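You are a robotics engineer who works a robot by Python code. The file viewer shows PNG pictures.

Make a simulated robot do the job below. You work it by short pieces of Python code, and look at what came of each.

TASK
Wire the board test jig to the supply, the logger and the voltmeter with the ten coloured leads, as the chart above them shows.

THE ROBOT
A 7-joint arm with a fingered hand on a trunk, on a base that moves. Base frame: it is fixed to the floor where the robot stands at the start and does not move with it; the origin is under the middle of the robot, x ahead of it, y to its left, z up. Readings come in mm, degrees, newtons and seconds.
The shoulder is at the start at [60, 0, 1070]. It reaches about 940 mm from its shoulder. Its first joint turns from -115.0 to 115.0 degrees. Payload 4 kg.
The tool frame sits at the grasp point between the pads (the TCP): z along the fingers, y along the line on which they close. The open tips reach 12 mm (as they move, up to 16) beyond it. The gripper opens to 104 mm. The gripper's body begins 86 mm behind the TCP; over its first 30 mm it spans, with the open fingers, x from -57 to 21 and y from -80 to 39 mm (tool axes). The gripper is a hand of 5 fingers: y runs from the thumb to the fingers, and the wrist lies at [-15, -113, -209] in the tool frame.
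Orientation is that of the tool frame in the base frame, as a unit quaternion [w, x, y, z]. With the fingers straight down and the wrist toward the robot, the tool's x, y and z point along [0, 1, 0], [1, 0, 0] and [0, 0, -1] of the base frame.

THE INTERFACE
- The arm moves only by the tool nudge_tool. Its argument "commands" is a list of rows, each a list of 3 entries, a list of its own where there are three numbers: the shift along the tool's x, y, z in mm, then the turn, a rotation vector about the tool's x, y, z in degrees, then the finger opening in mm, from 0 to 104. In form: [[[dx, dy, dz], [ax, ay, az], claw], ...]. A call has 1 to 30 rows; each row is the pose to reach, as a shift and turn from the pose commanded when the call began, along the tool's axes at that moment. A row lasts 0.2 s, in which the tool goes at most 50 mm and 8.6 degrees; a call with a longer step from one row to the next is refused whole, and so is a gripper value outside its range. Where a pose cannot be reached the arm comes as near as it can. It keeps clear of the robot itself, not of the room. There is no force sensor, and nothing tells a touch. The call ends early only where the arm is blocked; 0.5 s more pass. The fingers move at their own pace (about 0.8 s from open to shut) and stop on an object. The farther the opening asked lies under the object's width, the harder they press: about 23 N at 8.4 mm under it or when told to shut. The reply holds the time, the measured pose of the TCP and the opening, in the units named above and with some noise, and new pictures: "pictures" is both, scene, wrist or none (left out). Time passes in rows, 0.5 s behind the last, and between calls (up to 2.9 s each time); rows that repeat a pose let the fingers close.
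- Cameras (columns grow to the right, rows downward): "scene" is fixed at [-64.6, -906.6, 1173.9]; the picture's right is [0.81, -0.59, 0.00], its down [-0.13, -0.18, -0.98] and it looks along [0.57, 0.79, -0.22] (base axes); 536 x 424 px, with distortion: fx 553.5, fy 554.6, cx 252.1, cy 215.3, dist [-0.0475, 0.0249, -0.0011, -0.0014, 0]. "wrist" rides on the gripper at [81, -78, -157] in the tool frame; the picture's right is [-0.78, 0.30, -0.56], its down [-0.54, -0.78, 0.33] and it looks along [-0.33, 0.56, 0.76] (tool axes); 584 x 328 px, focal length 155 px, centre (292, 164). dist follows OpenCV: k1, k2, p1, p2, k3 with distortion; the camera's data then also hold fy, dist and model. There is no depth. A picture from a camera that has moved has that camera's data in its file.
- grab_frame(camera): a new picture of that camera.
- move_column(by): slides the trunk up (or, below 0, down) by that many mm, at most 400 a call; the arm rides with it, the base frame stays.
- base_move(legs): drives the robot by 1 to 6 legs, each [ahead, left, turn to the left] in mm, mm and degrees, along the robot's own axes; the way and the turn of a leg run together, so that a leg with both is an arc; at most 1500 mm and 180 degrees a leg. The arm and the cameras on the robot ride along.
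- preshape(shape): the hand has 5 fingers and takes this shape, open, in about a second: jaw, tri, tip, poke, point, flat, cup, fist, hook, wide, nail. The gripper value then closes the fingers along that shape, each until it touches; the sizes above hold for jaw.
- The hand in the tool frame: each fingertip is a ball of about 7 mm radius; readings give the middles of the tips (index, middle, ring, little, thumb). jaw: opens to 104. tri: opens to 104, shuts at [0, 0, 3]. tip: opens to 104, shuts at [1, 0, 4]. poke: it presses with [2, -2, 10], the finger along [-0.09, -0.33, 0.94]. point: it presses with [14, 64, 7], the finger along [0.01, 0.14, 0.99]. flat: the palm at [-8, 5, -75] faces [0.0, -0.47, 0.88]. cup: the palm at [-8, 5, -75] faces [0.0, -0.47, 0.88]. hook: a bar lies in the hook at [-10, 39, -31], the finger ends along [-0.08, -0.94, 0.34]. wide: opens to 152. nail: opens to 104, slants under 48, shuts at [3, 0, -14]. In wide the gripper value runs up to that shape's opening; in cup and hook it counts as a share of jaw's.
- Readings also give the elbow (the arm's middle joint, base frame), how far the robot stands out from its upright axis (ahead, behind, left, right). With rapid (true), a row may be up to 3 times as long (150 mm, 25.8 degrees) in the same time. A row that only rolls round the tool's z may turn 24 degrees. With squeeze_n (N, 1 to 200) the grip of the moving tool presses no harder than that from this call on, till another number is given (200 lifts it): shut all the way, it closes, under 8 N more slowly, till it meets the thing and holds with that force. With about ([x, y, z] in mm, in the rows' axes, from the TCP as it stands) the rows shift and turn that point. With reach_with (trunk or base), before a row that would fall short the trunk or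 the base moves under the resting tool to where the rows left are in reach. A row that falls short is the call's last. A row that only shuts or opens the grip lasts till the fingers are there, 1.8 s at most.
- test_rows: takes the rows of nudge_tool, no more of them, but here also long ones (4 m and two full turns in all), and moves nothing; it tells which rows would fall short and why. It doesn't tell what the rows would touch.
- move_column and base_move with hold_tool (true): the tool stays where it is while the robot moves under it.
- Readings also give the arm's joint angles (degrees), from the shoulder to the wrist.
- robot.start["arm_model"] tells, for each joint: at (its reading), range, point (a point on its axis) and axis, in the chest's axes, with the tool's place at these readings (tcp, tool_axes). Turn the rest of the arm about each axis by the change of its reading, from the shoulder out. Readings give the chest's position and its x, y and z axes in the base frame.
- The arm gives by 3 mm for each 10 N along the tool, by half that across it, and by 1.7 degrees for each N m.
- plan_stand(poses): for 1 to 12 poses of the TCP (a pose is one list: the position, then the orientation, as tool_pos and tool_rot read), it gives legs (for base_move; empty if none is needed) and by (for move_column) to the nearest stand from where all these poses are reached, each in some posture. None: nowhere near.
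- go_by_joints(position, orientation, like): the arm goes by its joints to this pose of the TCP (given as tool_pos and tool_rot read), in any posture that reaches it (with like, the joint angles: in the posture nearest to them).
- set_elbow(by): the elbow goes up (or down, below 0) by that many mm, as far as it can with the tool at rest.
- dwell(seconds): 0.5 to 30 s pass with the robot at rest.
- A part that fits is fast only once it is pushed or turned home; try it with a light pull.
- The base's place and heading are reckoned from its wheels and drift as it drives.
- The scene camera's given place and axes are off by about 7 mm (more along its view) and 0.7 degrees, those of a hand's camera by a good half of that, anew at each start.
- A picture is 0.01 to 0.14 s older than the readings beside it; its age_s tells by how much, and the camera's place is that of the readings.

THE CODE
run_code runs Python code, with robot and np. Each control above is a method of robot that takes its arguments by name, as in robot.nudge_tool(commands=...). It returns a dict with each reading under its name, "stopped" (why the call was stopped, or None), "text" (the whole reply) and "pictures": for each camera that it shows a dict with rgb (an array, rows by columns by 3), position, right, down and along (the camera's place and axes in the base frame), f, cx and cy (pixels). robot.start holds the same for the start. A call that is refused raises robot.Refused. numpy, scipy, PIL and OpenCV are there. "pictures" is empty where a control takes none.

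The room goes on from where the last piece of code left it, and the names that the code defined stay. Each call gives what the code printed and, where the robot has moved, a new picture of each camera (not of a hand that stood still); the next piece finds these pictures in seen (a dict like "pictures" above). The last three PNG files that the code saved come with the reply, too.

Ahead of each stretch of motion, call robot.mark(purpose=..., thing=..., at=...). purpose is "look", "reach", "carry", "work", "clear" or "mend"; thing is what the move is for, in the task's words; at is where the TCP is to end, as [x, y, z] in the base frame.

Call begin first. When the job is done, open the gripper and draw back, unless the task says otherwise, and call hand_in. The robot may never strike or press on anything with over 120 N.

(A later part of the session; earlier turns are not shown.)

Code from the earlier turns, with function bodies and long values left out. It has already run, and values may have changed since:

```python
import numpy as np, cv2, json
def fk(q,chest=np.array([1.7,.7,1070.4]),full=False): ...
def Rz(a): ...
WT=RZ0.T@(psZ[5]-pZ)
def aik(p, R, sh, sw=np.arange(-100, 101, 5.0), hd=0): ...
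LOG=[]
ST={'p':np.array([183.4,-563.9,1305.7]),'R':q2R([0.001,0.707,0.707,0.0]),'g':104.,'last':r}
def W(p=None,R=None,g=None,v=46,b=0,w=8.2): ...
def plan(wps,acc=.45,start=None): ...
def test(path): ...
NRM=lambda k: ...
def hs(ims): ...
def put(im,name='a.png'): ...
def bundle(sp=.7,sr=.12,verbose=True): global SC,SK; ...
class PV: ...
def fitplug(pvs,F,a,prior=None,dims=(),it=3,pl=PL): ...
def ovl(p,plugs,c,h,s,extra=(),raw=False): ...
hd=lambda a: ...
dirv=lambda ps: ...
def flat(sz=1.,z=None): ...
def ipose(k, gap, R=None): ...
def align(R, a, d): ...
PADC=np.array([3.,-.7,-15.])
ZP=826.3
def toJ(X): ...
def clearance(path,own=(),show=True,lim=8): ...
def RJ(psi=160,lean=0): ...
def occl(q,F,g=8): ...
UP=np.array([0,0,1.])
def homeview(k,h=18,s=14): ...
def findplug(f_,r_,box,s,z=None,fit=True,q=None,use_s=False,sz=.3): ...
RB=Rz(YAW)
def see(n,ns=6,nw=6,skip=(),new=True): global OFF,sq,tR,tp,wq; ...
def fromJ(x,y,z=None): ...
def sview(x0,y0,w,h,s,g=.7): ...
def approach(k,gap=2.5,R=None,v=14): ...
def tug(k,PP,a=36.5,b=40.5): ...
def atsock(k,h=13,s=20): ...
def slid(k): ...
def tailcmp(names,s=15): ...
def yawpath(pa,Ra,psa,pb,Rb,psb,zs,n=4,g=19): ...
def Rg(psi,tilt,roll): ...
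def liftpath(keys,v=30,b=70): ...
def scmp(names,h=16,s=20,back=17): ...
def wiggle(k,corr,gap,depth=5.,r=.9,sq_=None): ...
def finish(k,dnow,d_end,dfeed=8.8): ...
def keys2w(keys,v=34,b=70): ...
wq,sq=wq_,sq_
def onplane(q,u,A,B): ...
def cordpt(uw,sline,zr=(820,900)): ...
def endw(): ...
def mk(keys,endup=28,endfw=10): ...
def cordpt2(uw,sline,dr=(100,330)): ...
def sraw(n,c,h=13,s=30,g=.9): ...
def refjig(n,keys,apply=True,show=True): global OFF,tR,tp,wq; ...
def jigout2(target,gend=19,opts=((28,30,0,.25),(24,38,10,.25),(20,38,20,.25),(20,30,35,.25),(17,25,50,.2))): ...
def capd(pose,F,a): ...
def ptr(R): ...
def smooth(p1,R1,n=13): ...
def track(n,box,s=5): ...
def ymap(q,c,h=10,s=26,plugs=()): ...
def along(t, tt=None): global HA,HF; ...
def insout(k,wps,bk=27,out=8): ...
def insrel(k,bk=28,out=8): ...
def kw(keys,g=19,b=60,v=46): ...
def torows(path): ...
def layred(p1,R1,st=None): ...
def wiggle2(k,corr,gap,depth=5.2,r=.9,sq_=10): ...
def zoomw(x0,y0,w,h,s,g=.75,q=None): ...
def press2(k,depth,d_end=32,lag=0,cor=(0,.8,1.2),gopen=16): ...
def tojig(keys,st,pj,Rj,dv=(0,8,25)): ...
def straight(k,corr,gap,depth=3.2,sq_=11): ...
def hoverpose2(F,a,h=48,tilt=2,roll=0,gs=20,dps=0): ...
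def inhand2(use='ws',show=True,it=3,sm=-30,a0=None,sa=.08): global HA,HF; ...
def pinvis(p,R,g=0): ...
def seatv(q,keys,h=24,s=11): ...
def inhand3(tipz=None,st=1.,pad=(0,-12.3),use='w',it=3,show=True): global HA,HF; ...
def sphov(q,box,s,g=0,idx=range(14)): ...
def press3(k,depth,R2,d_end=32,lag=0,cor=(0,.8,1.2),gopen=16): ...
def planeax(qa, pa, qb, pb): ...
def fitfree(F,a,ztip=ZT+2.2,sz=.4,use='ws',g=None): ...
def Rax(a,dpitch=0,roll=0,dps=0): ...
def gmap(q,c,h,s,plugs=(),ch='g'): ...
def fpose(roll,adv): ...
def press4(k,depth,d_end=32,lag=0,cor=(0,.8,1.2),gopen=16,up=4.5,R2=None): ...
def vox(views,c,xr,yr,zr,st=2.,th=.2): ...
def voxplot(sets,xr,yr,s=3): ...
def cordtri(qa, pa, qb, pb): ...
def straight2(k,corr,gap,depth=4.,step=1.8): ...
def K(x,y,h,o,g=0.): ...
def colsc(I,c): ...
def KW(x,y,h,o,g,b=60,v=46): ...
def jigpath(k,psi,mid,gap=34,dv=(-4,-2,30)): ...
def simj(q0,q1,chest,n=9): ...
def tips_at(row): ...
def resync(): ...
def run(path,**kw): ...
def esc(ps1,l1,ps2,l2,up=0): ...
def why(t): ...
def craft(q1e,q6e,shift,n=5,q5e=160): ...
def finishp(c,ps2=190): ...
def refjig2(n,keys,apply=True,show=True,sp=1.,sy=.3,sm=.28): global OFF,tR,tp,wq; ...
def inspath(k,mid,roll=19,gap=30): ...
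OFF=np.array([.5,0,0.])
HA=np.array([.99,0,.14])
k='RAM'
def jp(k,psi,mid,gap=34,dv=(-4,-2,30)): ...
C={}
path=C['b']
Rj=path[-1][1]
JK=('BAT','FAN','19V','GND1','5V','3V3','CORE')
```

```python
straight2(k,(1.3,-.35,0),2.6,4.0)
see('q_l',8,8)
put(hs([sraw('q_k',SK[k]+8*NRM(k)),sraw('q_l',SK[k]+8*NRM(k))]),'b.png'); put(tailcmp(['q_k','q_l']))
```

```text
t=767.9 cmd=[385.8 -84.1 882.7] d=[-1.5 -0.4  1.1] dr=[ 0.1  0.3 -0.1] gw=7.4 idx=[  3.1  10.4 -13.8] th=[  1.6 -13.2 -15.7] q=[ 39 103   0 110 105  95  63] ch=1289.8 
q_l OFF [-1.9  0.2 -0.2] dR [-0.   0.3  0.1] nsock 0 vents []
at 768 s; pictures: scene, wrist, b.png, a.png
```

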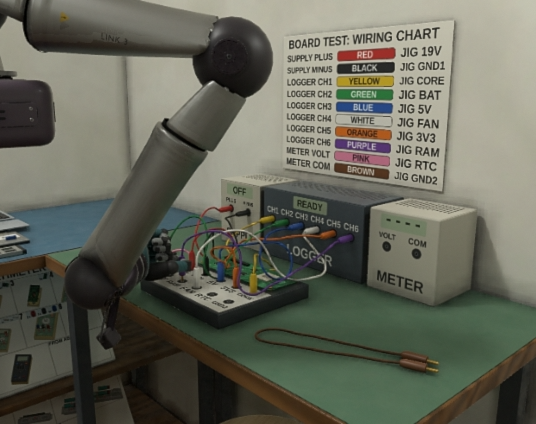

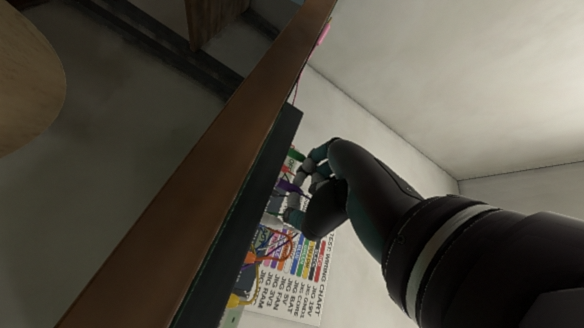

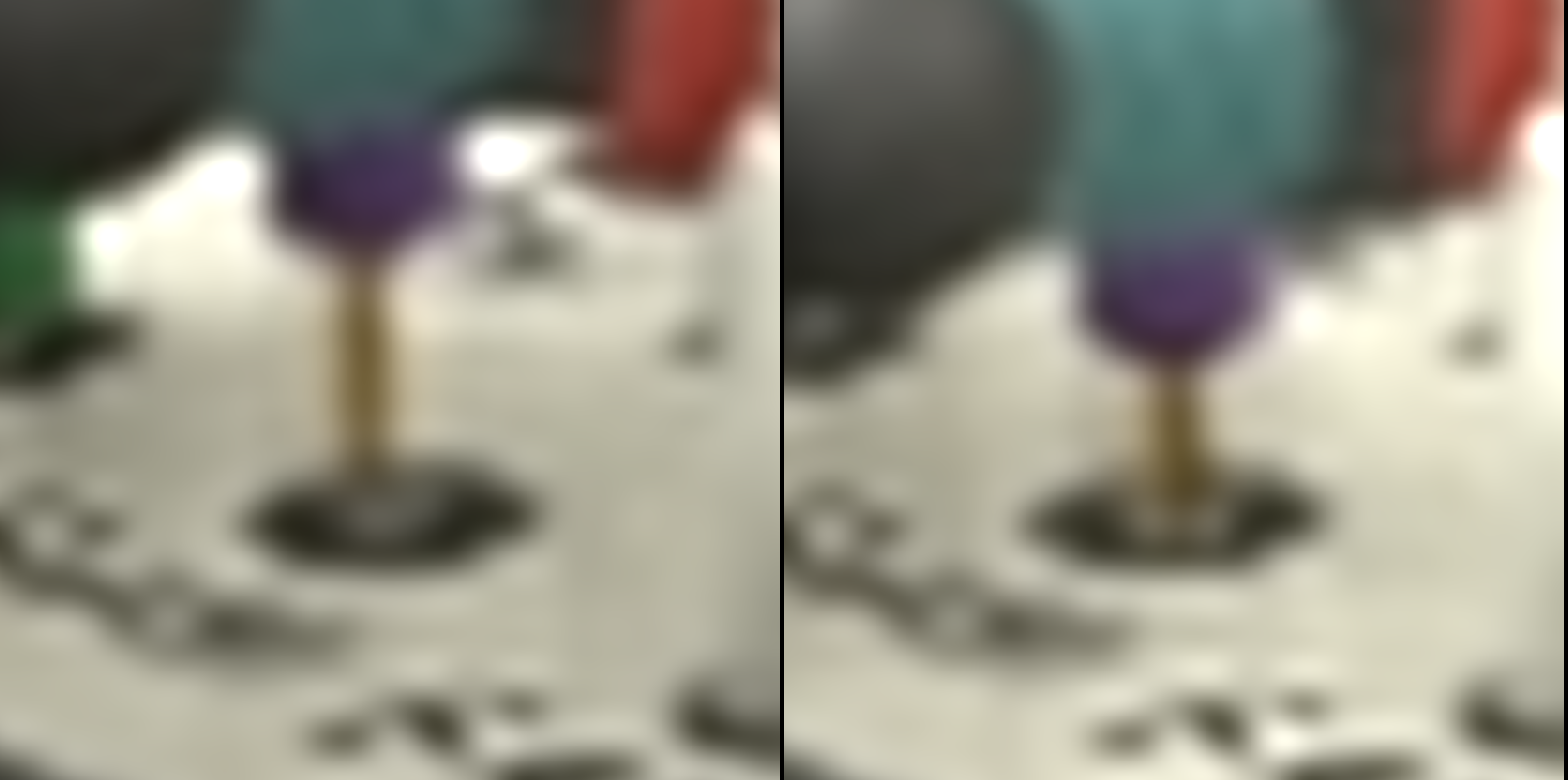

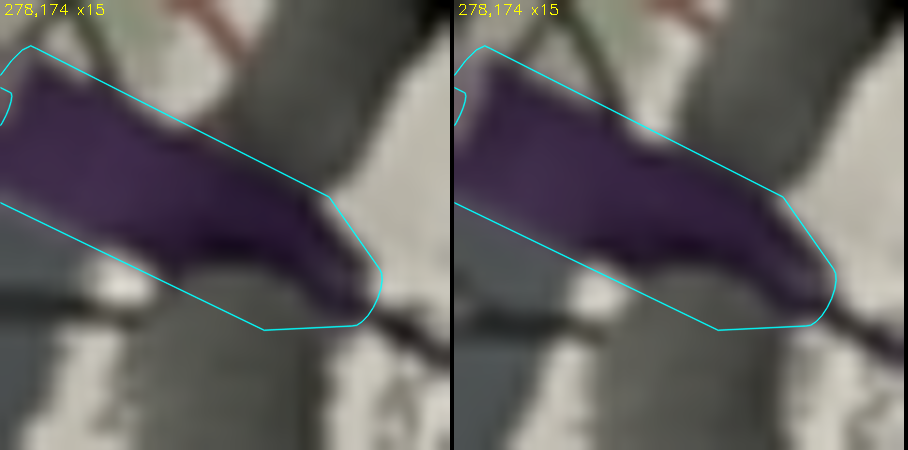

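```python
n=NRM(k); R=ST['R']; p0=ST['p'].copy()
run([(p0-n*2.1,R,0.),(p0-n*4.2,R,0.)])
PP=press2(k,8.2,d_end=30.5,lag=.4,cor=(0,0,0),gopen=14)
see('q_p',8,6)
put(hs([sraw('q_p',SK[k]+12*NRM(k),17,22),homeview(k,18,20)]),'b.png'); put(zoomw(240,130,110,110,7))
```

```text
t=768.9 cmd=[385.8 -84.1 878.5] d=[-1.   1.2  0.7] dr=[ 0.3  0.5 -0.1] gw=6.8 idx=[  3.7   8.4 -13.9] th=[  2.6 -11.3 -14.8] q=[ 39 104   0 110 105  95  63] ch=1289.8 
t=772.9 cmd=[389.1 -83.7 879.3] d=[-1.7  1.5  5.3] dr=[ 0.2  0.3 -0.2] gw=0.0 idx=[  5.    1.2 -15.3] th=[  2.6  -7.5 -16.2] q=[ 38 103   0 110 105  95  64] ch=1289.7 
padh 36.5 [-0.   1.6 37.2]
q_p OFF [-2.5  2.2  4.9] dR [0.2 0.2 0.1] nsock 0 vents []
at 773 s; pictures: scene, wrist, b.png, a.png
```

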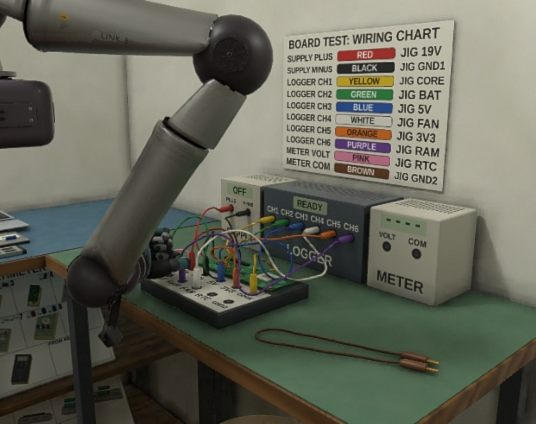

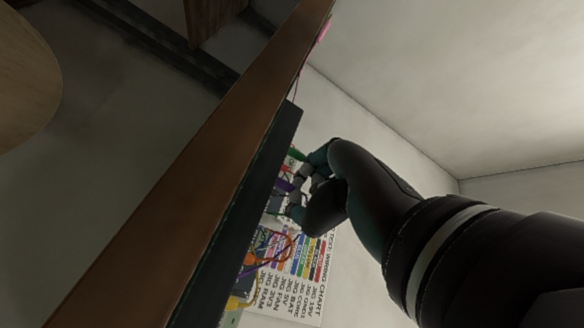

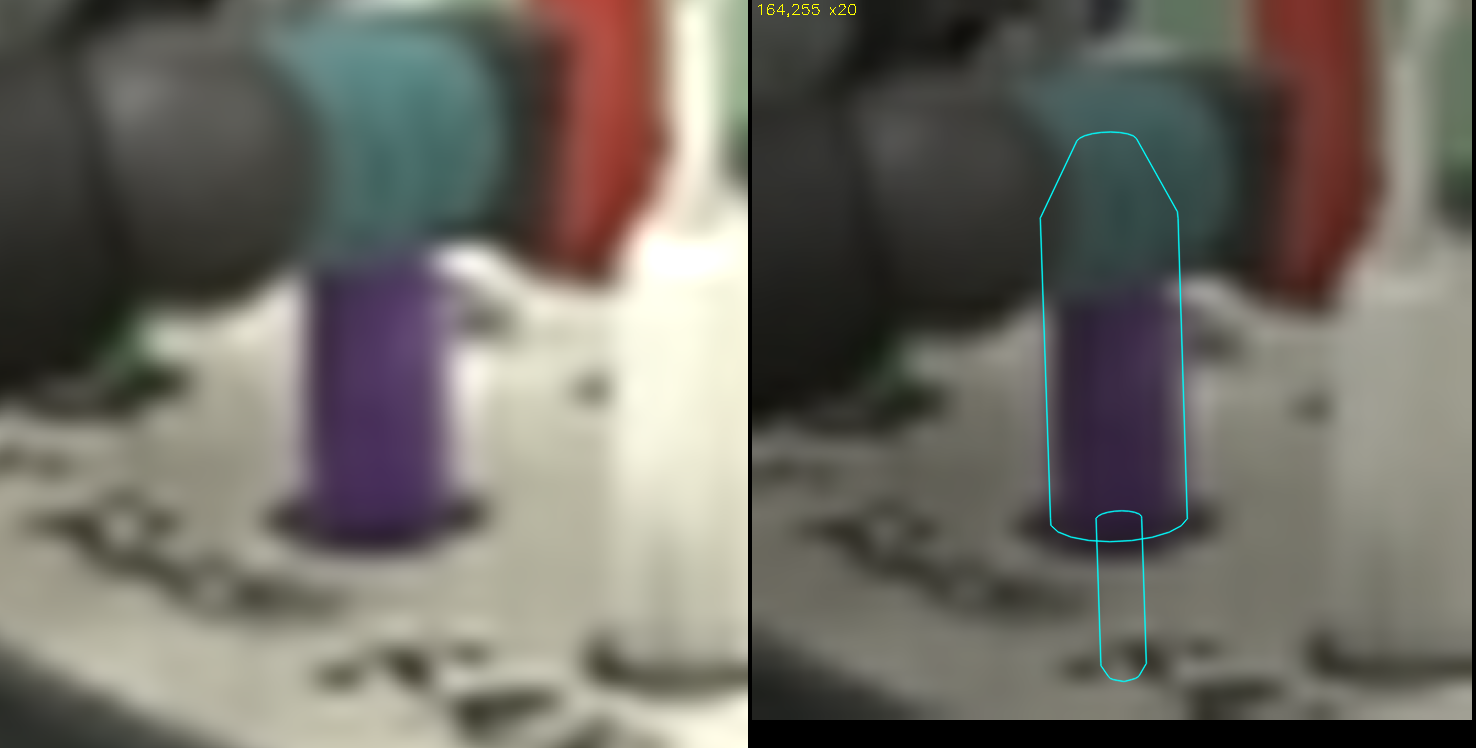

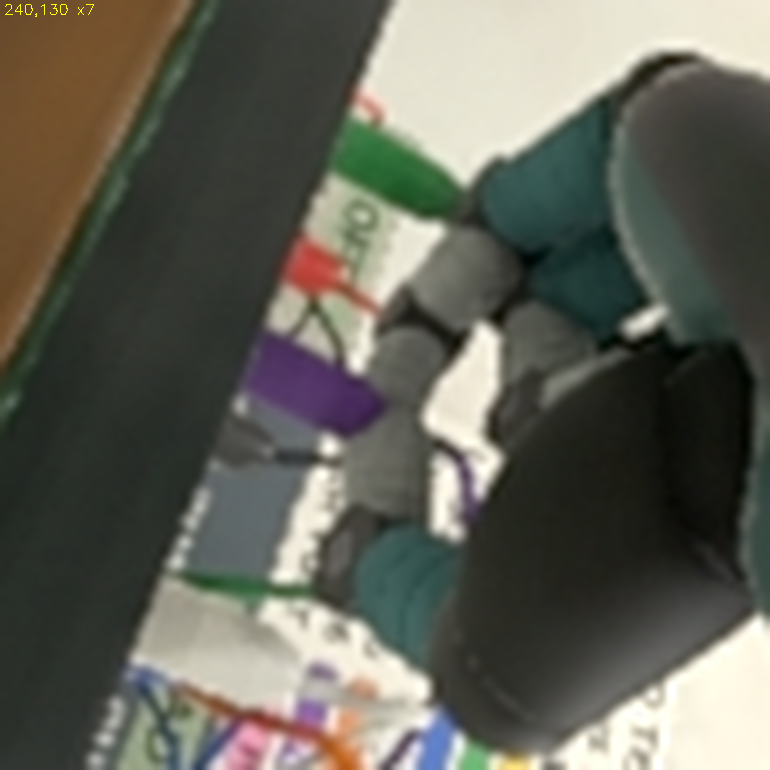

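```python
tug(k,PP,36.5,40.5)
see('q_t',6,4); put(homeview(k,18,16),'b.png')
Fp=fromJ(-88,322,ZP); ap=dirv(130)
ph,Rh=hoverpose2(Fp,ap,h=42,tilt=8,roll=-3,gs=30)
R=ST['R']; p0=ST['p'].copy()
def leave(vias,ph,Rh,g=19,go_=14,back=26):
    R=ST['R']; p0=ST['p'].copy()
    w=[W(p0-R[:,2]*back+UP*4,R,go_,v=12,b=10)]+[KW(*m,g,b=60,v=40) for m in vias]+[W(ph+UP*35,Rh,g,v=36,b=25),W(ph,Rh,g,v=16)]
    return [(p0,R,go_)]+plan(w,start=dict(p=p0,R=R,g=go_))
for vias in ([(-92,60,120,(172,-75,4)),(-95,200,150,(150,-35,0))],[(-90,80,115,(172,-78,4)),(-90,210,150,(150,-38,0))],[(-88,50,110,(174,-80,5)),(-88,190,140,(155,-45,0))]):
    path=leave(vias,ph,Rh); print(len(path),why(test(path))); clearance(path[3:],own=(k,),lim=15)
```

```text
t=773.9 cmd=[389.1 -83.7 889.3] d=[-1.   0.6  0.2] dr=[0.  0.3 0. ] gw=0.0 idx=[  3.7   2.4 -14. ] th=[  2.2  -9.1 -14.4] q=[ 38 102   0 112 105  95  63] ch=1287.5 
pads after pull 41.4
q_t OFF [-1.9  0.8 -0.7] dR [-0.   0.4  0.1] nsock 0 vents []
19 row 6: the arm would meet the robot's body
16 rows; near: {}
19 row 6: the arm would meet the robot's body
16 rows; near: {}
19 row 6: the arm would meet the robot's body
16 rows; near: {}
at 774 s; pictures: scene, wrist, b.png
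```

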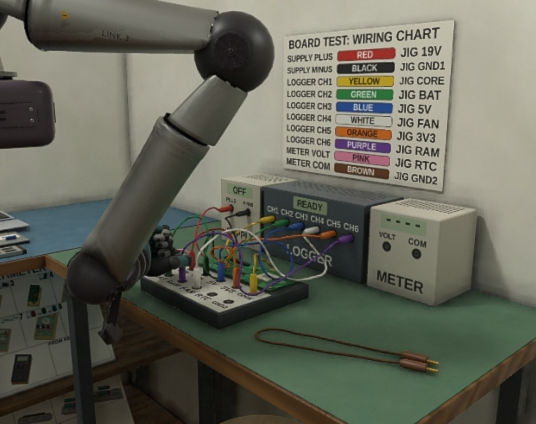

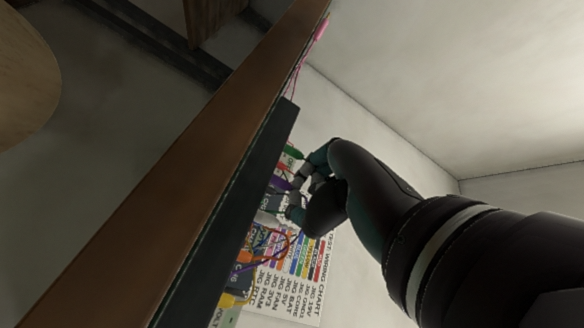

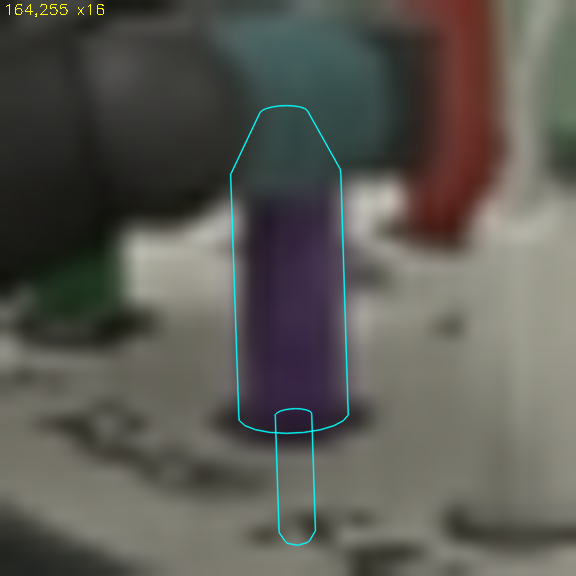

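```python
cands=[]
for vias in ([(-80,48,110,(178,-62,3)),(-80,150,160,(165,-30,0))],
             [(-80,48,115,(180,-58,3)),(-72,130,175,(170,-20,0)),(-70,250,140,(145,0,0))],
             [(-80,55,115,(176,-55,3)),(-75,160,160,(160,-15,0))],
             [(-78,45,125,(182,-55,3)),(-65,130,190,(172,-15,0)),(-65,250,150,(148,4,0))]):
    path=leave(vias,ph,Rh,back=22); cands.append(path); print(len(path),why(test(path))); clearance(path[3:],own=(k,),lim=15)
```

```text
19 row 7: the arm would meet the robot's body
16 rows; near: {}
20 row 17: joint 5, 7 at its end 
17 rows; near: {}
19 row 8: the arm would meet the robot's body
16 rows; near: {}
21 row 18: joint 5, 7 at its end 
18 rows; near: {}
at 774 s; pictures: scene, wrist
```

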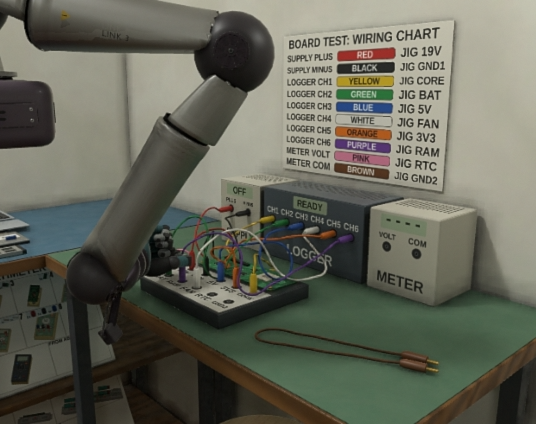

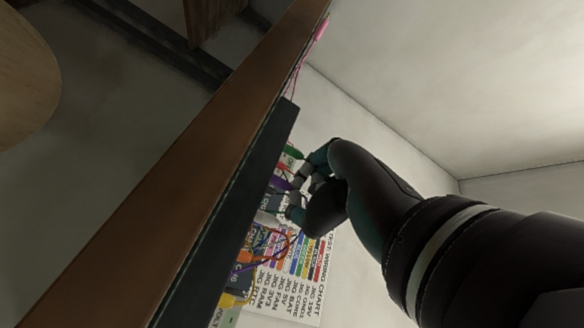

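```python
print([j['range'] for j in robot.start['arm_model']['joints']] if 'joints' in robot.start['arm_model'] else robot.start['arm_model'])
print(test(cands[1]))
```

```text
{'at': [44.59, 10.08, -49.44, 99.96, 45.36, 80.39, -104.6], 'range': [[-112.0, 112.0], [-18.0, 155.0], [-147.0, 147.0], [2.0, 152.0], [-164.0, 164.0], [-115.0, 115.0], [-172.0, 172.0]], 'point': [[59.8, 0.3, -99.9], [59.8, 0.3, 0.1], [72.8, -12.5, 103.5], [103.3, -42.5, 344.8], [92.4, -149.4, 313.2], [69.1, -376.6, 246.0], [111.3, -376.6, 190.2]], 'axis': [[0.0002, -0.0003, -1.0], [0.702, 0.7122, -0.0001], [0.1244, -0.1225, 0.9846], [0.9892, -0.062, -0.1327], [-0.0977, -0.9544, -0.282], [0.7728, -0.2513, 0.5828], [0.602, -0.0006, -0.7985]], 'slides': [False, False, False, False, False, False, False], 'tcp': [182.6, -361.8, 36.8], 'tool_axes': [[-0.0003, 1.0, -0.001], [1.0, 0.0003, 0.0003], [0.0003, -0.001, -1.0]]}
would fall short: row 17, 18, 19, 20 (row 17: joint 5, 7 at its end (1 is at the shoulder); short by 35.0 mm and 7.0 degrees; another posture of the arm reaches the last pose; with reach_with the robot looks for a place from which the rows are in reach)
fingertips at the last pose, as now bent (base frame): [[327.0, 171.0, 860.0], [336.0, 156.0, 899.0], [346.0, 140.0, 903.0], [353.0, 131.0, 908.0], [320.0, 162.0, 861.0]]
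at 774 s; pictures: scene, wrist
```

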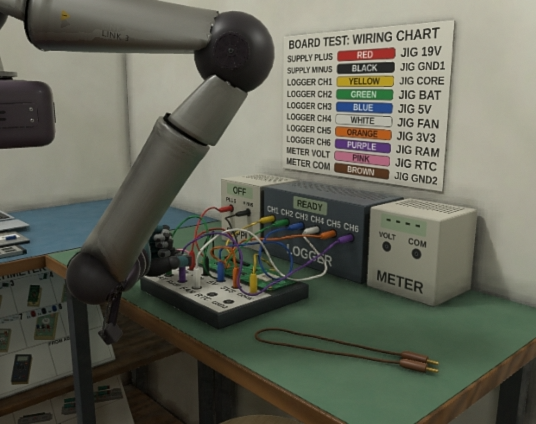

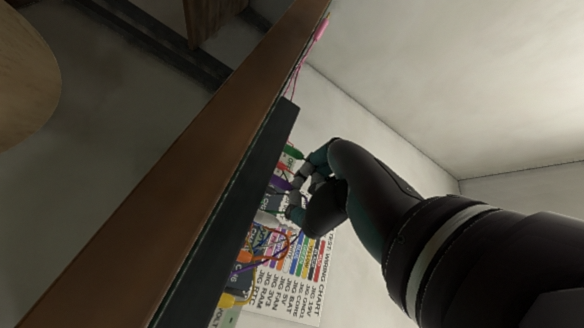

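```python
L=LOG[-1]; print(L['chest'],L['q'])
ch=np.array(L['chest'],float) if np.size(L['chest'])==3 else None
sh=np.array([61.5,1.,1287.5])
def qtab(path,sws=(-40,-20,0,20,40)):
    for i,(p,R,g) in enumerate(path):
        Q,E,S_=aik(p,R,sh,np.array(sws,float))
        print(i,ptr(R),' | '.join(' '.join('%d'%v for v in Q[j][[0,2,4,5,6]]) for j in range(len(sws))) if len(Q) else 'far')
qtab(cands[1])
print('earlier left picks')
for l in LOG:
    c=toJ(l['p'])
    if c[1]>200 and c[2]<-10 and l['g']==0: print(round(l['clock']),c.round(),ptr(l['R']),np.round(l['q']).astype(int))
```

```text
[   3.3  -99.4 1287.5] [ 38.4 102.    0.  111.5 105.   95.   63.2]
0 (162, -83, 17) 27 -20 112 115 80 | 42 -10 99 100 76 | 58 0 86 84 75 | 74 10 73 69 78 | 89 20 57 54 85
1 (162, -83, 17) 29 -20 110 115 79 | 44 -10 97 99 75 | 60 0 85 84 74 | 76 10 72 68 77 | 91 20 56 54 85
2 (165, -82, 14) 30 -20 107 113 77 | 46 -10 95 98 74 | 62 0 83 81 74 | 78 10 70 66 78 | 94 20 53 52 87
3 (173, -76, 7) 30 -21 107 110 81 | 46 -11 95 93 78 | 62 0 83 77 78 | 78 11 71 61 82 | 94 21 54 46 91
4 (177, -69, 4) 27 -23 106 105 87 | 43 -12 95 88 84 | 60 0 85 71 84 | 77 12 72 54 88 | 93 23 55 39 98
5 (178, -61, 3) 22 -26 107 100 95 | 39 -13 97 83 91 | 57 0 87 66 91 | 75 13 76 49 93 | 91 26 58 32 104
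6 (177, -53, 3) 17 -28 109 96 104 | 34 -15 100 79 99 | 52 0 91 61 98 | 71 15 81 43 99 | 88 28 65 26 108
7 (176, -45, 3) 9 -31 111 92 114 | 27 -16 103 75 109 | 47 0 96 57 105 | 67 16 88 39 104 | 84 31 75 21 110
8 (174, -37, 2) 1 -34 112 88 126 | 19 -18 106 71 119 | 40 0 100 53 115 | 62 18 94 34 111 | 80 34 87 16 110
9 (172, -30, 2) -7 -37 114 84 138 | 11 -20 108 66 131 | 33 0 103 48 125 | 56 20 101 30 119 | 74 37 103 12 108
10 (168, -23, 1) -15 -39 115 80 152 | 3 -22 110 62 144 | 26 0 107 45 137 | 50 22 107 27 127 | 69 39 124 10 102
11 (164, -16, 1) -23 -40 117 76 164 | -4 -23 113 60 156 | 19 0 112 42 147 | 43 23 116 25 133 | 62 40 147 10 93
12 (158, -11, 1) -30 -40 122 74 176 | -11 -22 119 58 166 | 12 0 119 42 154 | 35 22 127 26 136 | 54 40 162 14 91
13 (152, -6, 1) -37 -38 128 72 -172 | -18 -21 126 57 175 | 4 0 128 42 160 | 27 21 139 29 138 | 46 38 169 20 98
14 (146, -1, 0) -43 -36 134 70 -161 | -24 -20 133 57 -175 | -2 0 136 43 167 | 19 20 148 32 143 | 38 36 172 25 106
15 (139, 3, -1) -48 -34 141 68 -151 | -30 -18 140 56 -167 | -9 0 144 45 173 | 11 18 155 36 149 | 29 34 174 31 116
16 (133, 6, -2) -51 -31 147 66 -143 | -34 -16 147 57 -161 | -14 0 151 47 178 | 5 16 160 40 154 | 23 31 175 36 126
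17 (130, 8, -3) -53 -29 151 66 -140 | -35 -15 151 57 -158 | -16 0 154 49 -178 | 2 15 162 42 158 | 19 29 174 38 130
18 (130, 8, -3) -52 -27 153 66 -141 | -35 -14 152 58 -159 | -17 0 155 50 -178 | 1 14 161 43 158 | 18 27 172 39 132
19 (130, 8, -3) -52 -26 154 66 -141 | -35 -14 153 58 -159 | -17 0 155 50 -179 | 1 14 161 44 158 | 18 26 171 39 132
earlier left picks
72 [ 78. 329. -34.] (107, 2, 0) [-37  63   4 102  34 -25 -15]
97 [119. 310. -32.] (107, 0, 0) [ 14 101  70  97  37 -64 -94]
135 [106. 277. -29.] (117, 0, 0) [  5  74  42 103  39 -36 -72]
175 [ 73. 349. -33.] (54, 2, 0) [-17  84  53  86  73 -81 -35]
217 [ 41. 250. -30.] (67, 2, -1) [  7  91  59 108  49 -85 -43]
488 [167. 338. -33.] (14, 2, -1) [-33 100  42  32 102 -84 -37]
544 [-30. 405. -33.] (127, 2, -3) [-27  70  29 106  37 -36 -45]
640 [ 72. 220. -32.] (21, 3, -2) [-16  85  32  83  92 -66 -13]
at 774 s; pictures: none, as the robot has not moved
```

```python
sh=np.array(LOG[-1]['chest'])+[59.8,.3,.1]
def qtab(path,sws=(-40,-20,0,20,40),sh_=None,br=0):
    s0=np.array(LOG[-1]['chest'])+[59.8,.3,.1] if sh_ is None else sh_
    for i,(p,R,g) in enumerate(path):
        Q,E,S_=aik(p,R,s0,np.array(sws,float))
        print(i,ptr(R),' | '.join(' '.join('%d'%v for v in Q[j+br*len(sws)][[0,2,4,5,6]]) for j in range(len(sws))) if len(Q) else 'far')
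qtab(cands[1][::2]+cands[1][-1:],sws=(-60,-40,-20,0,20,40,60))
print()
for roll in (-3,):
  for psi in (110,120,130):
    p_,R_=hoverpose2(Fp,dirv(psi),h=8,tilt=8,roll=roll,gs=24); qtab([(p_,R_,0)],sws=(-60,-40,-20,0,20,40,60))
# look back at the path from white pick (t=544..) and green (t=640..)
for l in LOG:
    if 520<l['clock']<740: print(round(l['clock']),toJ(l['p']).round().astype(int),ptr(l['R']),np.round(l['q']).astype(int),np.round(l['chest']).astype(int))
```

```text
42 165 | -3 29 -174 42 140 | 10 41 -166 45 115

0 (110, 8, -3) -95 -37 174 45 -89 | -81 -26 -179 44 -113 | -65 -13 -172 45 -137 | -47 0 -167 48 -160 | -30 13 -164 52 177 | -14 26 -163 57 158 | 0 37 -164 62 139
0 (120, 8, -3) -90 -37 169 52 -98 | -76 -26 172 50 -120 | -60 -14 176 48 -142 | -43 0 -178 48 -165 | -26 14 -174 49 172 | -10 26 -171 51 150 | 4 37 -169 54 129
0 (130, 8, -3) -86 -38 164 58 -107 | -71 -27 164 54 -126 | -56 -14 166 49 -147 | -39 0 170 46 -169 | -22 14 175 44 167 | -6 27 -177 43 142 | 7 38 -171 45 118
521 [179 239  49] (3, -1, 24) [ -35   90   20   32  116 -106  -42] [   4  -98 1220]
523 [190 238  48] (3, -1, 24) [ -36   94   20   25  115 -108  -46] [   3  -98 1220]
524 [166 239  48] (3, -1, 24) [ -34   89   21   36  116 -106  -39] [   4  -98 1220]
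526 [189 240  45] (6, 1, 24) [ -35   90   20   33  114 -104  -40] [   4  -98 1220]
527 [193 239  46] (6, 1, 24) [ -35   91   20   31  113 -104  -42] [   4  -98 1220]
528 [197 241  47] (6, 1, 24) [ -35   92   20   29  113 -104  -43] [   3  -98 1220]
532 [185 237  46] (6, 1, 24) [ -34   90   21   35  113 -104  -39] [   2  -98 1219]
534 [180 236  47] (6, 2, 24) [ -34   88   21   38  113 -103  -37] [   5  -98 1219]
536 [172 252  76] (6, 1, 24) [ -35   84   22   41  114 -105  -37] [   5  -98 1220]
541 [-36 405   5] (129, 2, 0) [-25  65  32 112  35 -38 -45] [   5 -100 1219]
542 [-30 405 -33] (127, 2, -3) [-27  70  29 106  36 -37 -45] [   5 -100 1219]
544 [-30 405 -33] (127, 2, -3) [-27  70  29 106  37 -36 -45] [   5 -100 1219]
545 [-30 404  -5] (127, 2, -3) [-26  66  30 109  41 -35 -48] [   4  -99 1220]
549 [10 82 76] (145, -87, 15) [ -54   98  -19  128   40 -113  -44] [   3  -99 1219]
551 [11 82 44] (94, -87, 65) [ -56  104  -19  121   46 -112  -42] [   4  -99 1220]
552 [10 81 39] (94, -87, 65) [ -55  104  -18  120   45 -113  -44] [   2  -98 1221]
554 [10 82 69] (97, -87, 63) [ -62  103  -22  125   49 -109  -37] [   2  -98 1221]
555 [10 81 42] (167, -87, -7) [ -62  105  -21  123   47 -106  -40] [   2  -98 1221]
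556 [13 81 38] (167, -87, -7) [ -58  104  -20  122   44 -108  -42] [   3  -98 1220]
557 [10 82 32] (167, -87, -7) [ -57  104  -19  122   43 -109  -44] [   3  -98 1218]
561 [16 81 40] (167, -87, -7) [ -58  103  -21  122   44 -107  -42] [   3  -98 1217]
562 [16 80 44] (167, -87, -7) [ -62  104  -22  124   46 -105  -39] [   3  -97 1217]
565 [-8 93 78] (168, -87, -9) [ -55   97  -16  130   41 -115  -46] [   3  -99 1219]
566 [ -8  92 141] (168, -87, -9) [ -54   96  -16  131   41 -115  -46] [   4  -98 1281]
571 [ 145 -200    2] (10, 8, -3) [-18  88 -47  82  59  15  42] [   5 -100 1284]
573 [ 151 -200  -33] (8, 8, -2) [-21  97 -52  75  59  19  53] [   4 -100 1284]
574 [ 150 -200  -34] (8, 8, -2) [-21  97 -52  75  59  19  52] [   5 -100 1284]
575 [ 150 -200   -6] (8, 8, -2) [-21  93 -52  79  58  19  50] [   5 -100 1284]
579 [  -1 -148  331] (24, 45, 0) [ 39  11   4 141 -20 -29  69] [   3 -100 1282]
583 [ 22  55 326] (40, 40, 0) [  6   6  15 146  36 -27  32] [   3  -99 1284]
586 [155  58  48] (9, 10, 19) [-18  77  12  78 104 -72 -13] [   6  -98 1284]
588 [181  57  46] (7, 7, 19) [-17  81  13  68 107 -76 -23] [   5  -98 1284]
589 [154  56  45] (9, 9, 22) [-19  80  11  75 105 -76 -15] [   6  -98 1284]
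591 [157  58  47] (0, 10, 22) [-19  82  13  68 110 -81 -15] [   6  -98 1284]
593 [181  65  46] (-5, 6, -10) [ -1  73  23  76 115 -58 -26] [   4  -99 1284]
594 [189  66  45] (-5, 6, -10) [ -1  73  24  74 115 -58 -27] [   4  -99 1284]
595 [189  66  46] (-5, 6, -10) [ -1  74  24  74 115 -59 -28] [   4 -100 1284]
598 [190  65  44] (5, 6, -8) [ -1  73  23  77 110 -55 -30] [   4  -99 1284]
602 [  58 -163   20] (-78, -12, -3) [ 32  84  27  58 144 -82 -16] [   4 -100 1286]
604 [  57 -163  -23] (-79, -14, -3) [ 33  91  31  52 141 -83 -18] [   4 -100 1283]
606 [  57 -163  -23] (-79, -14, -3) [ 33  91  31  52 141 -83 -18] [   4 -100 1283]
607 [  57 -161    5] (-79, -14, -3) [ 34  87  31  55 141 -84 -16] [   4 -100 1283]
612 [ 55  55 356] (12, 37, 0) [ 16  13  45 130  98 -54  -1] [   4  -99 1283]
614 [169  69 550] (25, 45, 0) [ 26   3  44 104 122 -41 -47] [   4  -99 1283]
619 [111 324 416] (39, 44, 0) [ -9  27  51 109  91 -64  -8] [   3 -100 1285]
623 [154  59  43] (8, 10, 19) [-10  80  24  77  94 -80 -12] [   5  -98 1286]
625 [179  65  45] (2, 6, -9) [  6  76  34  79 100 -62 -26] [   5  -99 1286]
626 [185  64  45] (2, 6, -9) [  6  76  34  77 101 -62 -28] [   5  -99 1286]
627 [190  64  46] (3, 6, -6) [  4  77  33  75 100 -65 -27] [   5  -98 1286]
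631 [185  64  43] (3, 6, -6) [  4  77  33  76 100 -65 -26] [   4  -99 1285]
633 [181  64  44] (3, 6, -6) [  4  76  33  77 100 -65 -25] [   5  -99 1286]
634 [167  64  73] (3, 6, -6) [  5  72  34  82 101 -66 -24] [   4  -99 1286]
637 [ 62 216   5] (17, 8, -2) [-15  79  33  90  92 -67  -3] [   4  -99 1284]
638 [ 71 220 -32] (21, 3, -2) [-16  85  32  83  92 -66 -13] [   4  -98 1284]
640 [ 72 220 -32] (21, 3, -2) [-16  85  32  83  92 -66 -13] [   4  -99 1284]
642 [ 64 217  -5] (21, 3, -2) [-15  81  33  87  93 -67 -12] [   4  -99 1284]
646 [-43  75  74] (116, -79, 19) [ -50   97    0  120   59 -104  -50] [   4  -99 1285]
648 [-41  77  39] (115, -80, 21) [-58 102  -3 113  65 -98 -49] [   3  -98 1286]
649 [-42  77  35] (115, -80, 21) [-58 103  -3 112  65 -98 -49] [   2  -98 1286]
650 [-41  77  38] (114, -80, 22) [-57 102  -3 113  65 -98 -49] [   3  -98 1286]
652 [-43  76  34] (114, -80, 22) [-57 103  -3 112  65 -98 -49] [   3  -98 1286]
652 [-43  75  29] (114, -80, 22) [-57 104  -3 111  65 -98 -49] [   3  -98 1286]
657 [-41  74  36] (115, -80, 21) [-57 103  -3 113  64 -98 -48] [   2  -98 1286]
658 [-40  76  43] (115, -80, 20) [-58 102  -3 114  65 -98 -48] [   4  -98 1286]
662 [-55  94  81] (115, -80, 20) [-85  98 -12 120  82 -75 -42] [   3  -98 1284]
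667 [146 -98  20] (50, 5, -8) [-21  78 -40  93 124  19 -62] [   5  -99 1286]
668 [146 -96 -28] (50, 5, -7) [-22  87 -40  88 131  20 -63] [   5  -99 1286]
670 [146 -95 -30] (50, 5, -7) [-22  87 -40  88 131  20 -63] [   5  -99 1286]
673 [ 140 -126   17] (56, 8, -5) [-20  84 -46  94 134  33 -72] [   5  -99 1288]
682 [  85 -300   26] (72, 14, -1) [  8  93 -55  81 132  62 -90] [   5 -100 1290]
689 [  52 -288  -11] (92, 8, 0) [  10   99  -57   78  132   71 -108] [   5 -100 1290]
691 [  63 -279   39] (92, 8, 0) [   6   93  -60   83  128   73 -106] [   5 -102 1287]
693 [  53 -266   49] (92, 8, 20) [  13   90  -46   93  144   83 -129] [   5 -100 1290]
696 [ 180 -235    4] (24, 12, -2) [  0  82 -30  76 151   3 -79] [   6 -100 1289]
697 [ 187 -234  -33] (24, 12, -2) [ -1  88 -30  70 151   2 -76] [   6 -100 1289]
699 [ 186 -234  -34] (24, 12, -2) [ -1  88 -30  70 151   2 -76] [   5 -100 1289]
700 [ 174 -238   -9] (24, 12, -2) [ -1  84 -31  76 150   4 -76] [   6 -100 1289]
704 [  80 -134  183] (-90, -13, -2) [ 34  67  33  64 155 -94  -6] [   5 -101 1287]
708 [-34  -3 121] (-177, -71, 5) [112 106  46 123 164 -22 -19] [   2 -101 1290]
712 [-27   1 118] (-160, -63, -28) [ 70  81  25 135 121  46  47] [   3 -100 1290]
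714 [-43   2  72] (-170, -78, -4) [ 78  93  18 116  70  51  77] [   2 -100 1290]
715 [-40   5  45] (174, -78, 12) [ 76  99  17 109  68  55  81] [   2 -100 1290]
716 [-40   3  38] (174, -78, 12) [ 76 100  17 108  68  55  81] [   2 -100 1290]
717 [-39   4  33] (174, -78, 12) [ 76 100  17 107  67  55  81] [   2 -100 1290]
721 [-36   4  37] (173, -78, 14) [ 76 100  17 107  68  55  82] [   2 -102 1289]
722 [-36   2  40] (174, -78, 13) [ 76  99  17 108  68  55  82] [   4 -102 1290]
725 [-61  -4  73] (175, -78, 12) [ 79  93  15 114  67  56  81] [   3 -102 1290]
729 [ 135 -315    4] (-65, 7, -9) [ 17  93 -19  33  -5  70 140] [   5 -100 1288]
730 [ 137 -316  -32] (-64, 7, -8) [ 19 102 -20  21  -6  74 141] [   4 -100 1288]
732 [ 138 -318  -32] (-64, 7, -8) [ 19 102 -20  21  -6  74 141] [   4 -101 1288]
734 [ 138 -316   -3] (-64, 7, -8) [ 17  96 -20  29  -5  72 140] [   5 -101 1288]
737 [ 156 -107   47] (9, 11, 19) [-35  85 -38  84 -37  30 148] [   4  -99 1286]
739 [ 153 -115   49] (11, 9, 34) [-39  94 -41  79 -38  42 153] [   4  -98 1289]
at 774 s; pictures: none, as the robot has not moved
```

```python
R=ST['R']; p0=ST['p'].copy()
chest=np.array(LOG[-1]['chest'])
def exitp(via,go_=14,back=22):
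    return [(p0,R,go_)]+plan([W(p0-R[:,2]*back+UP*4,R,go_,v=12,b=10),KW(*via,19,b=0,v=30)],start=dict(p=p0,R=R,g=go_))
ex=exitp((-80,48,135,(180,-52,3))); print(len(ex),why(test(ex)))
Qa=aik(ex[-1][0],ex[-1][1],sh,np.array([-20.]))[0][0]; print(Qa.round())
pe=ph+UP*60
for sw in (-20,0,20):
    Qb=aik(pe,Rh,sh,np.array([float(sw)]))[0][1]; print('sw',sw,Qb.round())
    pp=[]
    for t in np.linspace(0,1,11):
        p_,R_=fk(Qa+(Qb-Qa)*t,chest); pp.append((p_,R_,19.)); 
    print([tuple(int(v) for v in toJ(p_+R_@PADC)+[0,0,26]) for p_,R_,_ in pp]); clearance(pp,lim=60)
```

```text
9 OK
[ 17.  73. -14. 135. 115.  85.  96.]
sw -20 [-58.  63. -19. 125. -22. -45.  38.]
[(-77, 46, 136), (-126, 100, 117), (-182, 120, 102), (-225, 108, 89), (-241, 77, 78), (-223, 46, 69), (-179, 36, 63), (-122, 58, 62), (-74, 117, 67), (-53, 202, 79), (-72, 298, 100)]
11 rows; near: {'bench': (46.4, 7, (5, 32, -21)), 'jig': (23.2, 7, (5, 32, -21)), 'board': (48.5, 8, (9, 51, -36)), 'FAN': (24.2, 7, (9, 51, -36)), 'BAT': (-0.8, 8, (-12, 31, -26)), 'GND1': (48.3, 8, (9, 51, -36)), 'RAM': (23.8, 8, (-30, 30, -34)), '19V': (15.7, 8, (9, 51, -36))}
sw 0 [-38.  60.   0. 125. -12. -40.  12.]
[(-77, 46, 136), (-115, 102, 122), (-161, 133, 111), (-202, 139, 100), (-225, 127, 88), (-224, 109, 76), (-200, 99, 65), (-158, 110, 58), (-114, 149, 60), (-80, 214, 74), (-72, 298, 100)]
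11 rows; near: {'bench': (33.3, 7, (9, 51, -36)), 'jig': (20.4, 8, (-12, 31, -26)), 'BAT': (33.0, 8, (-30, 30, -34)), 'RAM': (55.8, 8, (-49, 24, -44))}
sw 20 [-18.  63.  19. 125.   1. -38. -16.]
[(-77, 46, 136), (-108, 104, 125), (-146, 143, 117), (-183, 164, 109), (-210, 168, 99), (-221, 164, 87), (-212, 160, 74), (-185, 166, 64), (-146, 189, 61), (-105, 234, 72), (-72, 298, 100)]
11 rows; near: {'bench': (28.6, 7, (9, 51, -36)), 'jig': (44.9, 8, (-30, 30, -34)), 'BAT': (59.6, 8, (-48, 24, -80))}
at 774 s; pictures: scene, wrist
```

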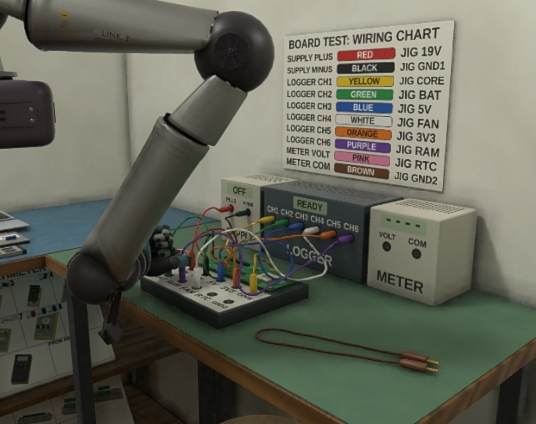

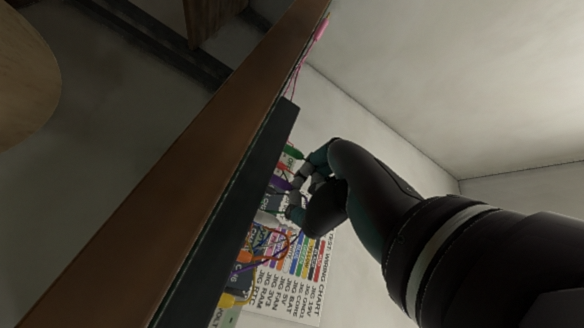

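```python
put(sview(385,340,70,45,16),'b.png')
br=[]
for (x,y) in ((45,-378),(25,-388)):
    F=fromJ(x,y,ZP); a=dirv(-72)
    o=fitplug([PV(sq,F,a,(),smin=-33)],F,a,flat(.3),it=3); br.append(o[:2]); print(toJ(o[0]).round(1),round(hd(o[1]),1),o[4])
put(ovl(sq,br,br[0][0]-10*br[0][1],(36,22),15))
Fb,ab=br[0]
ph,Rh=hoverpose2(Fb,ab,h=42,tilt=8,roll=-4,gs=36)
print(np.linalg.norm(ph+Rh@WT-sh), np.linalg.norm(ph-UP*35+10*ab+Rh@WT-sh))
cands=[]
for vias in ([(-82,25,110,(180,-78,3)),(-72,-100,165,(-165,-52,0)),(-5,-265,140,(-115,-15,0))],
             [(-80,25,120,(180,-76,3)),(-55,-110,190,(-160,-45,0)),(5,-270,150,(-112,-10,0))]):
    path=leave(vias,ph,Rh,back=22); cands.append(path); print(len(path),why(test(path))); clearance(path[3:],own=(k,),lim=25)
```

```text
[  45.7 -382.1  -19.8] -69.5 [7.7]
[  26.6 -392.   -19.7] -68.9 [10.3]
630.0591559024865 650.6402387325978
24 OK
21 rows; near: {}
24 OK
21 rows; near: {}
at 774 s; pictures: scene, wrist, b.png, a.png
```

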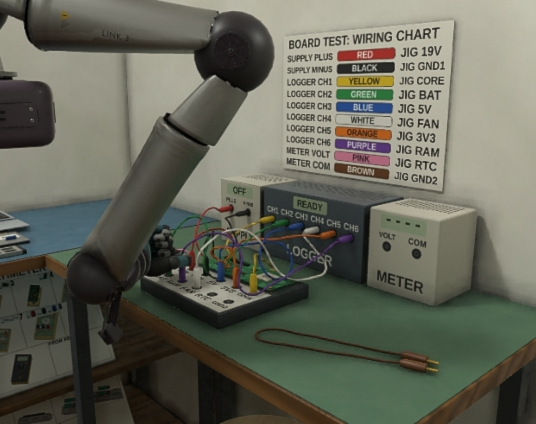

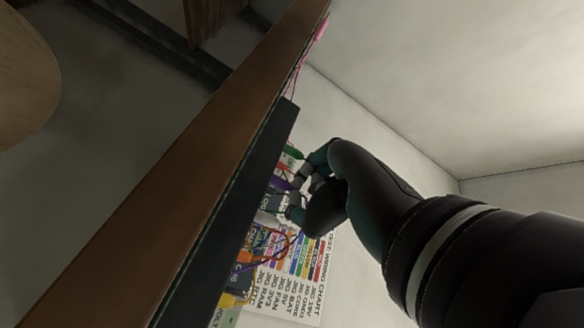

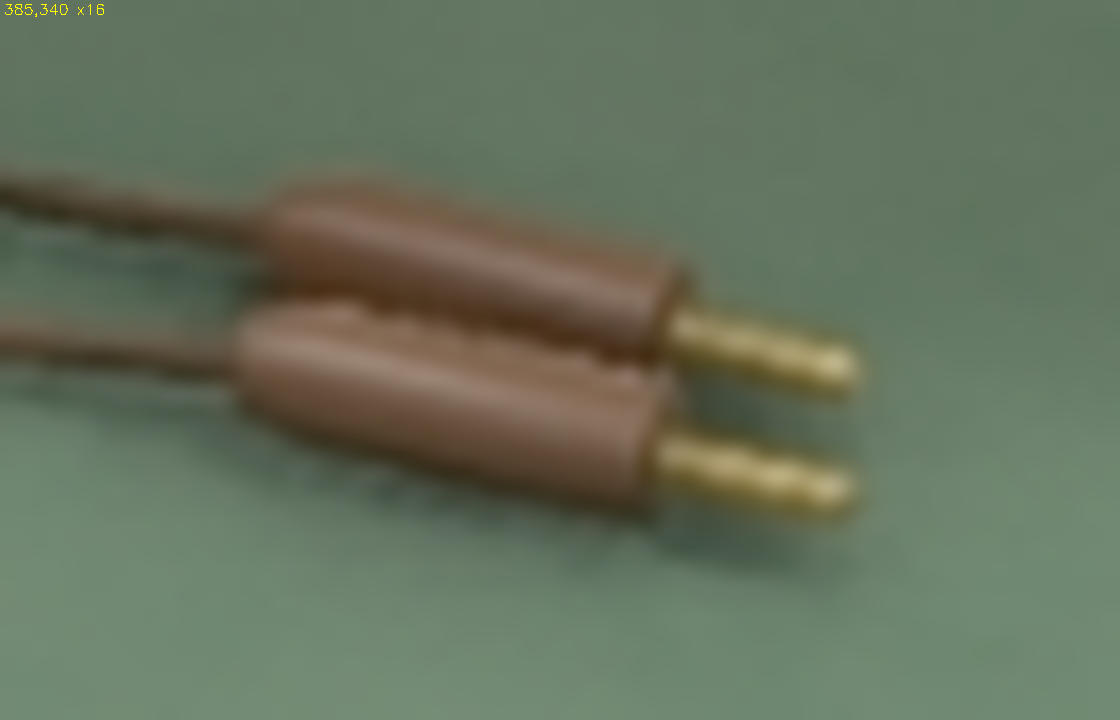

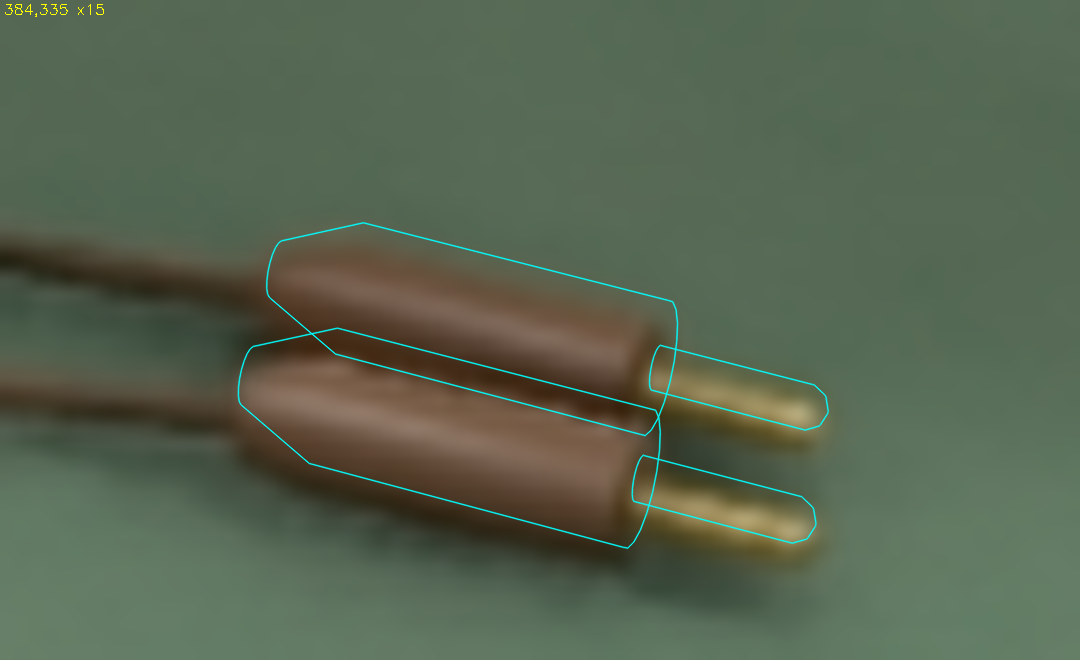

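```python
path=cands[0]
robot.mark(purpose='reach',thing='brown lead, first plug',at=[float(v) for v in ph])
run(path)
see('b_h',6,7)
res=[]
for F,a in br:
    o=fitplug([PV(wq,F,a,occl(wq,F,ST['g']))],F,a,flat(.3),it=3); res.append(o[:2]); print(toJ(o[0]).round(1),round(hd(o[1]),1),o[4])
put(hs([ovl(wq,res,res[0][0]-15*res[0][1],40,9),sview(150,225,130,90,6)]))
```

```text
t=779.9 cmd=[ 499.  -461.9  845.5] d=[-0.5 -0.7 -0.7] dr=[-0.1  0.2 -0.2] gw=18.7 idx=[  3.3  15.9 -13.8] th=[  3.2 -17.1 -15.7] q=[  8  96 -50  52  30  64 127] ch=1292.0 
b_h OFF [ 0.4 -1.1 -0.2] dR [-0.   0.2  0.1] nsock 0 vents []
[  44.9 -382.7  -19.7] -66.0 [8.1]
[  25.1 -393.1  -19.7] -60.8 [7.9]
at 780 s; pictures: scene, wrist, a.png
```

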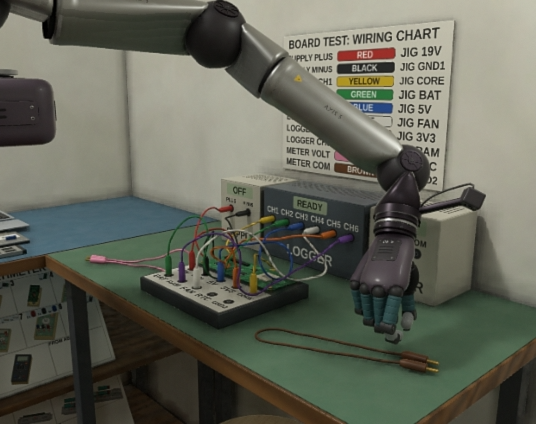

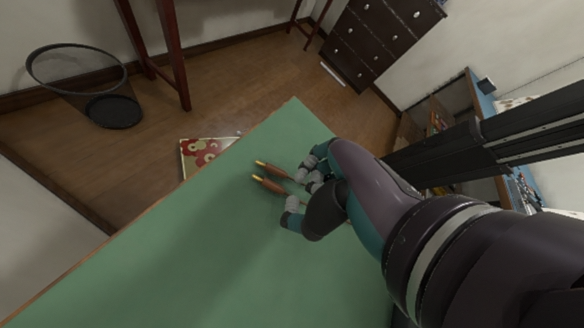

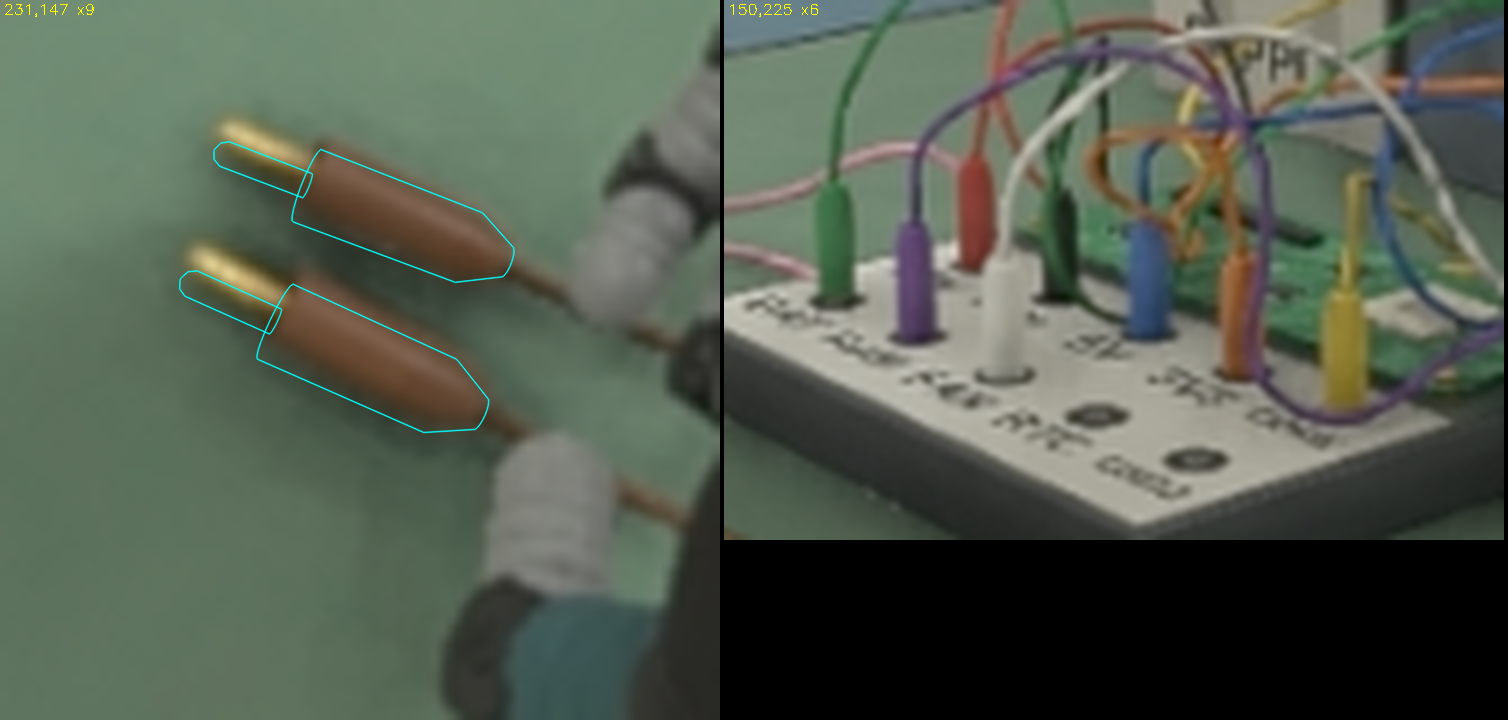

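```python
res=[]; res0=[]
for f_,r_ in (((283,301),(490,412)),((310,167),(516,268))):
    F,a=findplug(f_,r_,(231,147),9,fit=False); res0.append((F,a)); print('hand',toJ(F).round(1),round(hd(a),1))
    F,a=findplug(f_,r_,(231,147),9); res.append((F,a)); print(toJ(F).round(1))
put(hs([ovl(wq,res0,res[0][0]-10*res[0][1]+[-10,0,0],28,14),ovl(wq,res,res[0][0]-10*res[0][1]+[-10,0,0],28,14)]))
put(ovl(sq,res,br[0][0]-10*br[0][1],(36,22),15),'b.png')
```

```text
hand [  41.7 -383.9  -19.8] -70.0
F [ 509.36 -499.5   826.29] hd -69.3 az -0.002 [7.0]
[  42.3 -384.1  -19.8]
hand [  22.4 -394.7  -19.8] -66.3
F [ 490.94 -512.41  826.32] hd -65.6 az -0.002 [7.4]
[  22.7 -395.1  -19.7]
at 780 s; pictures: a.png, b.png
```

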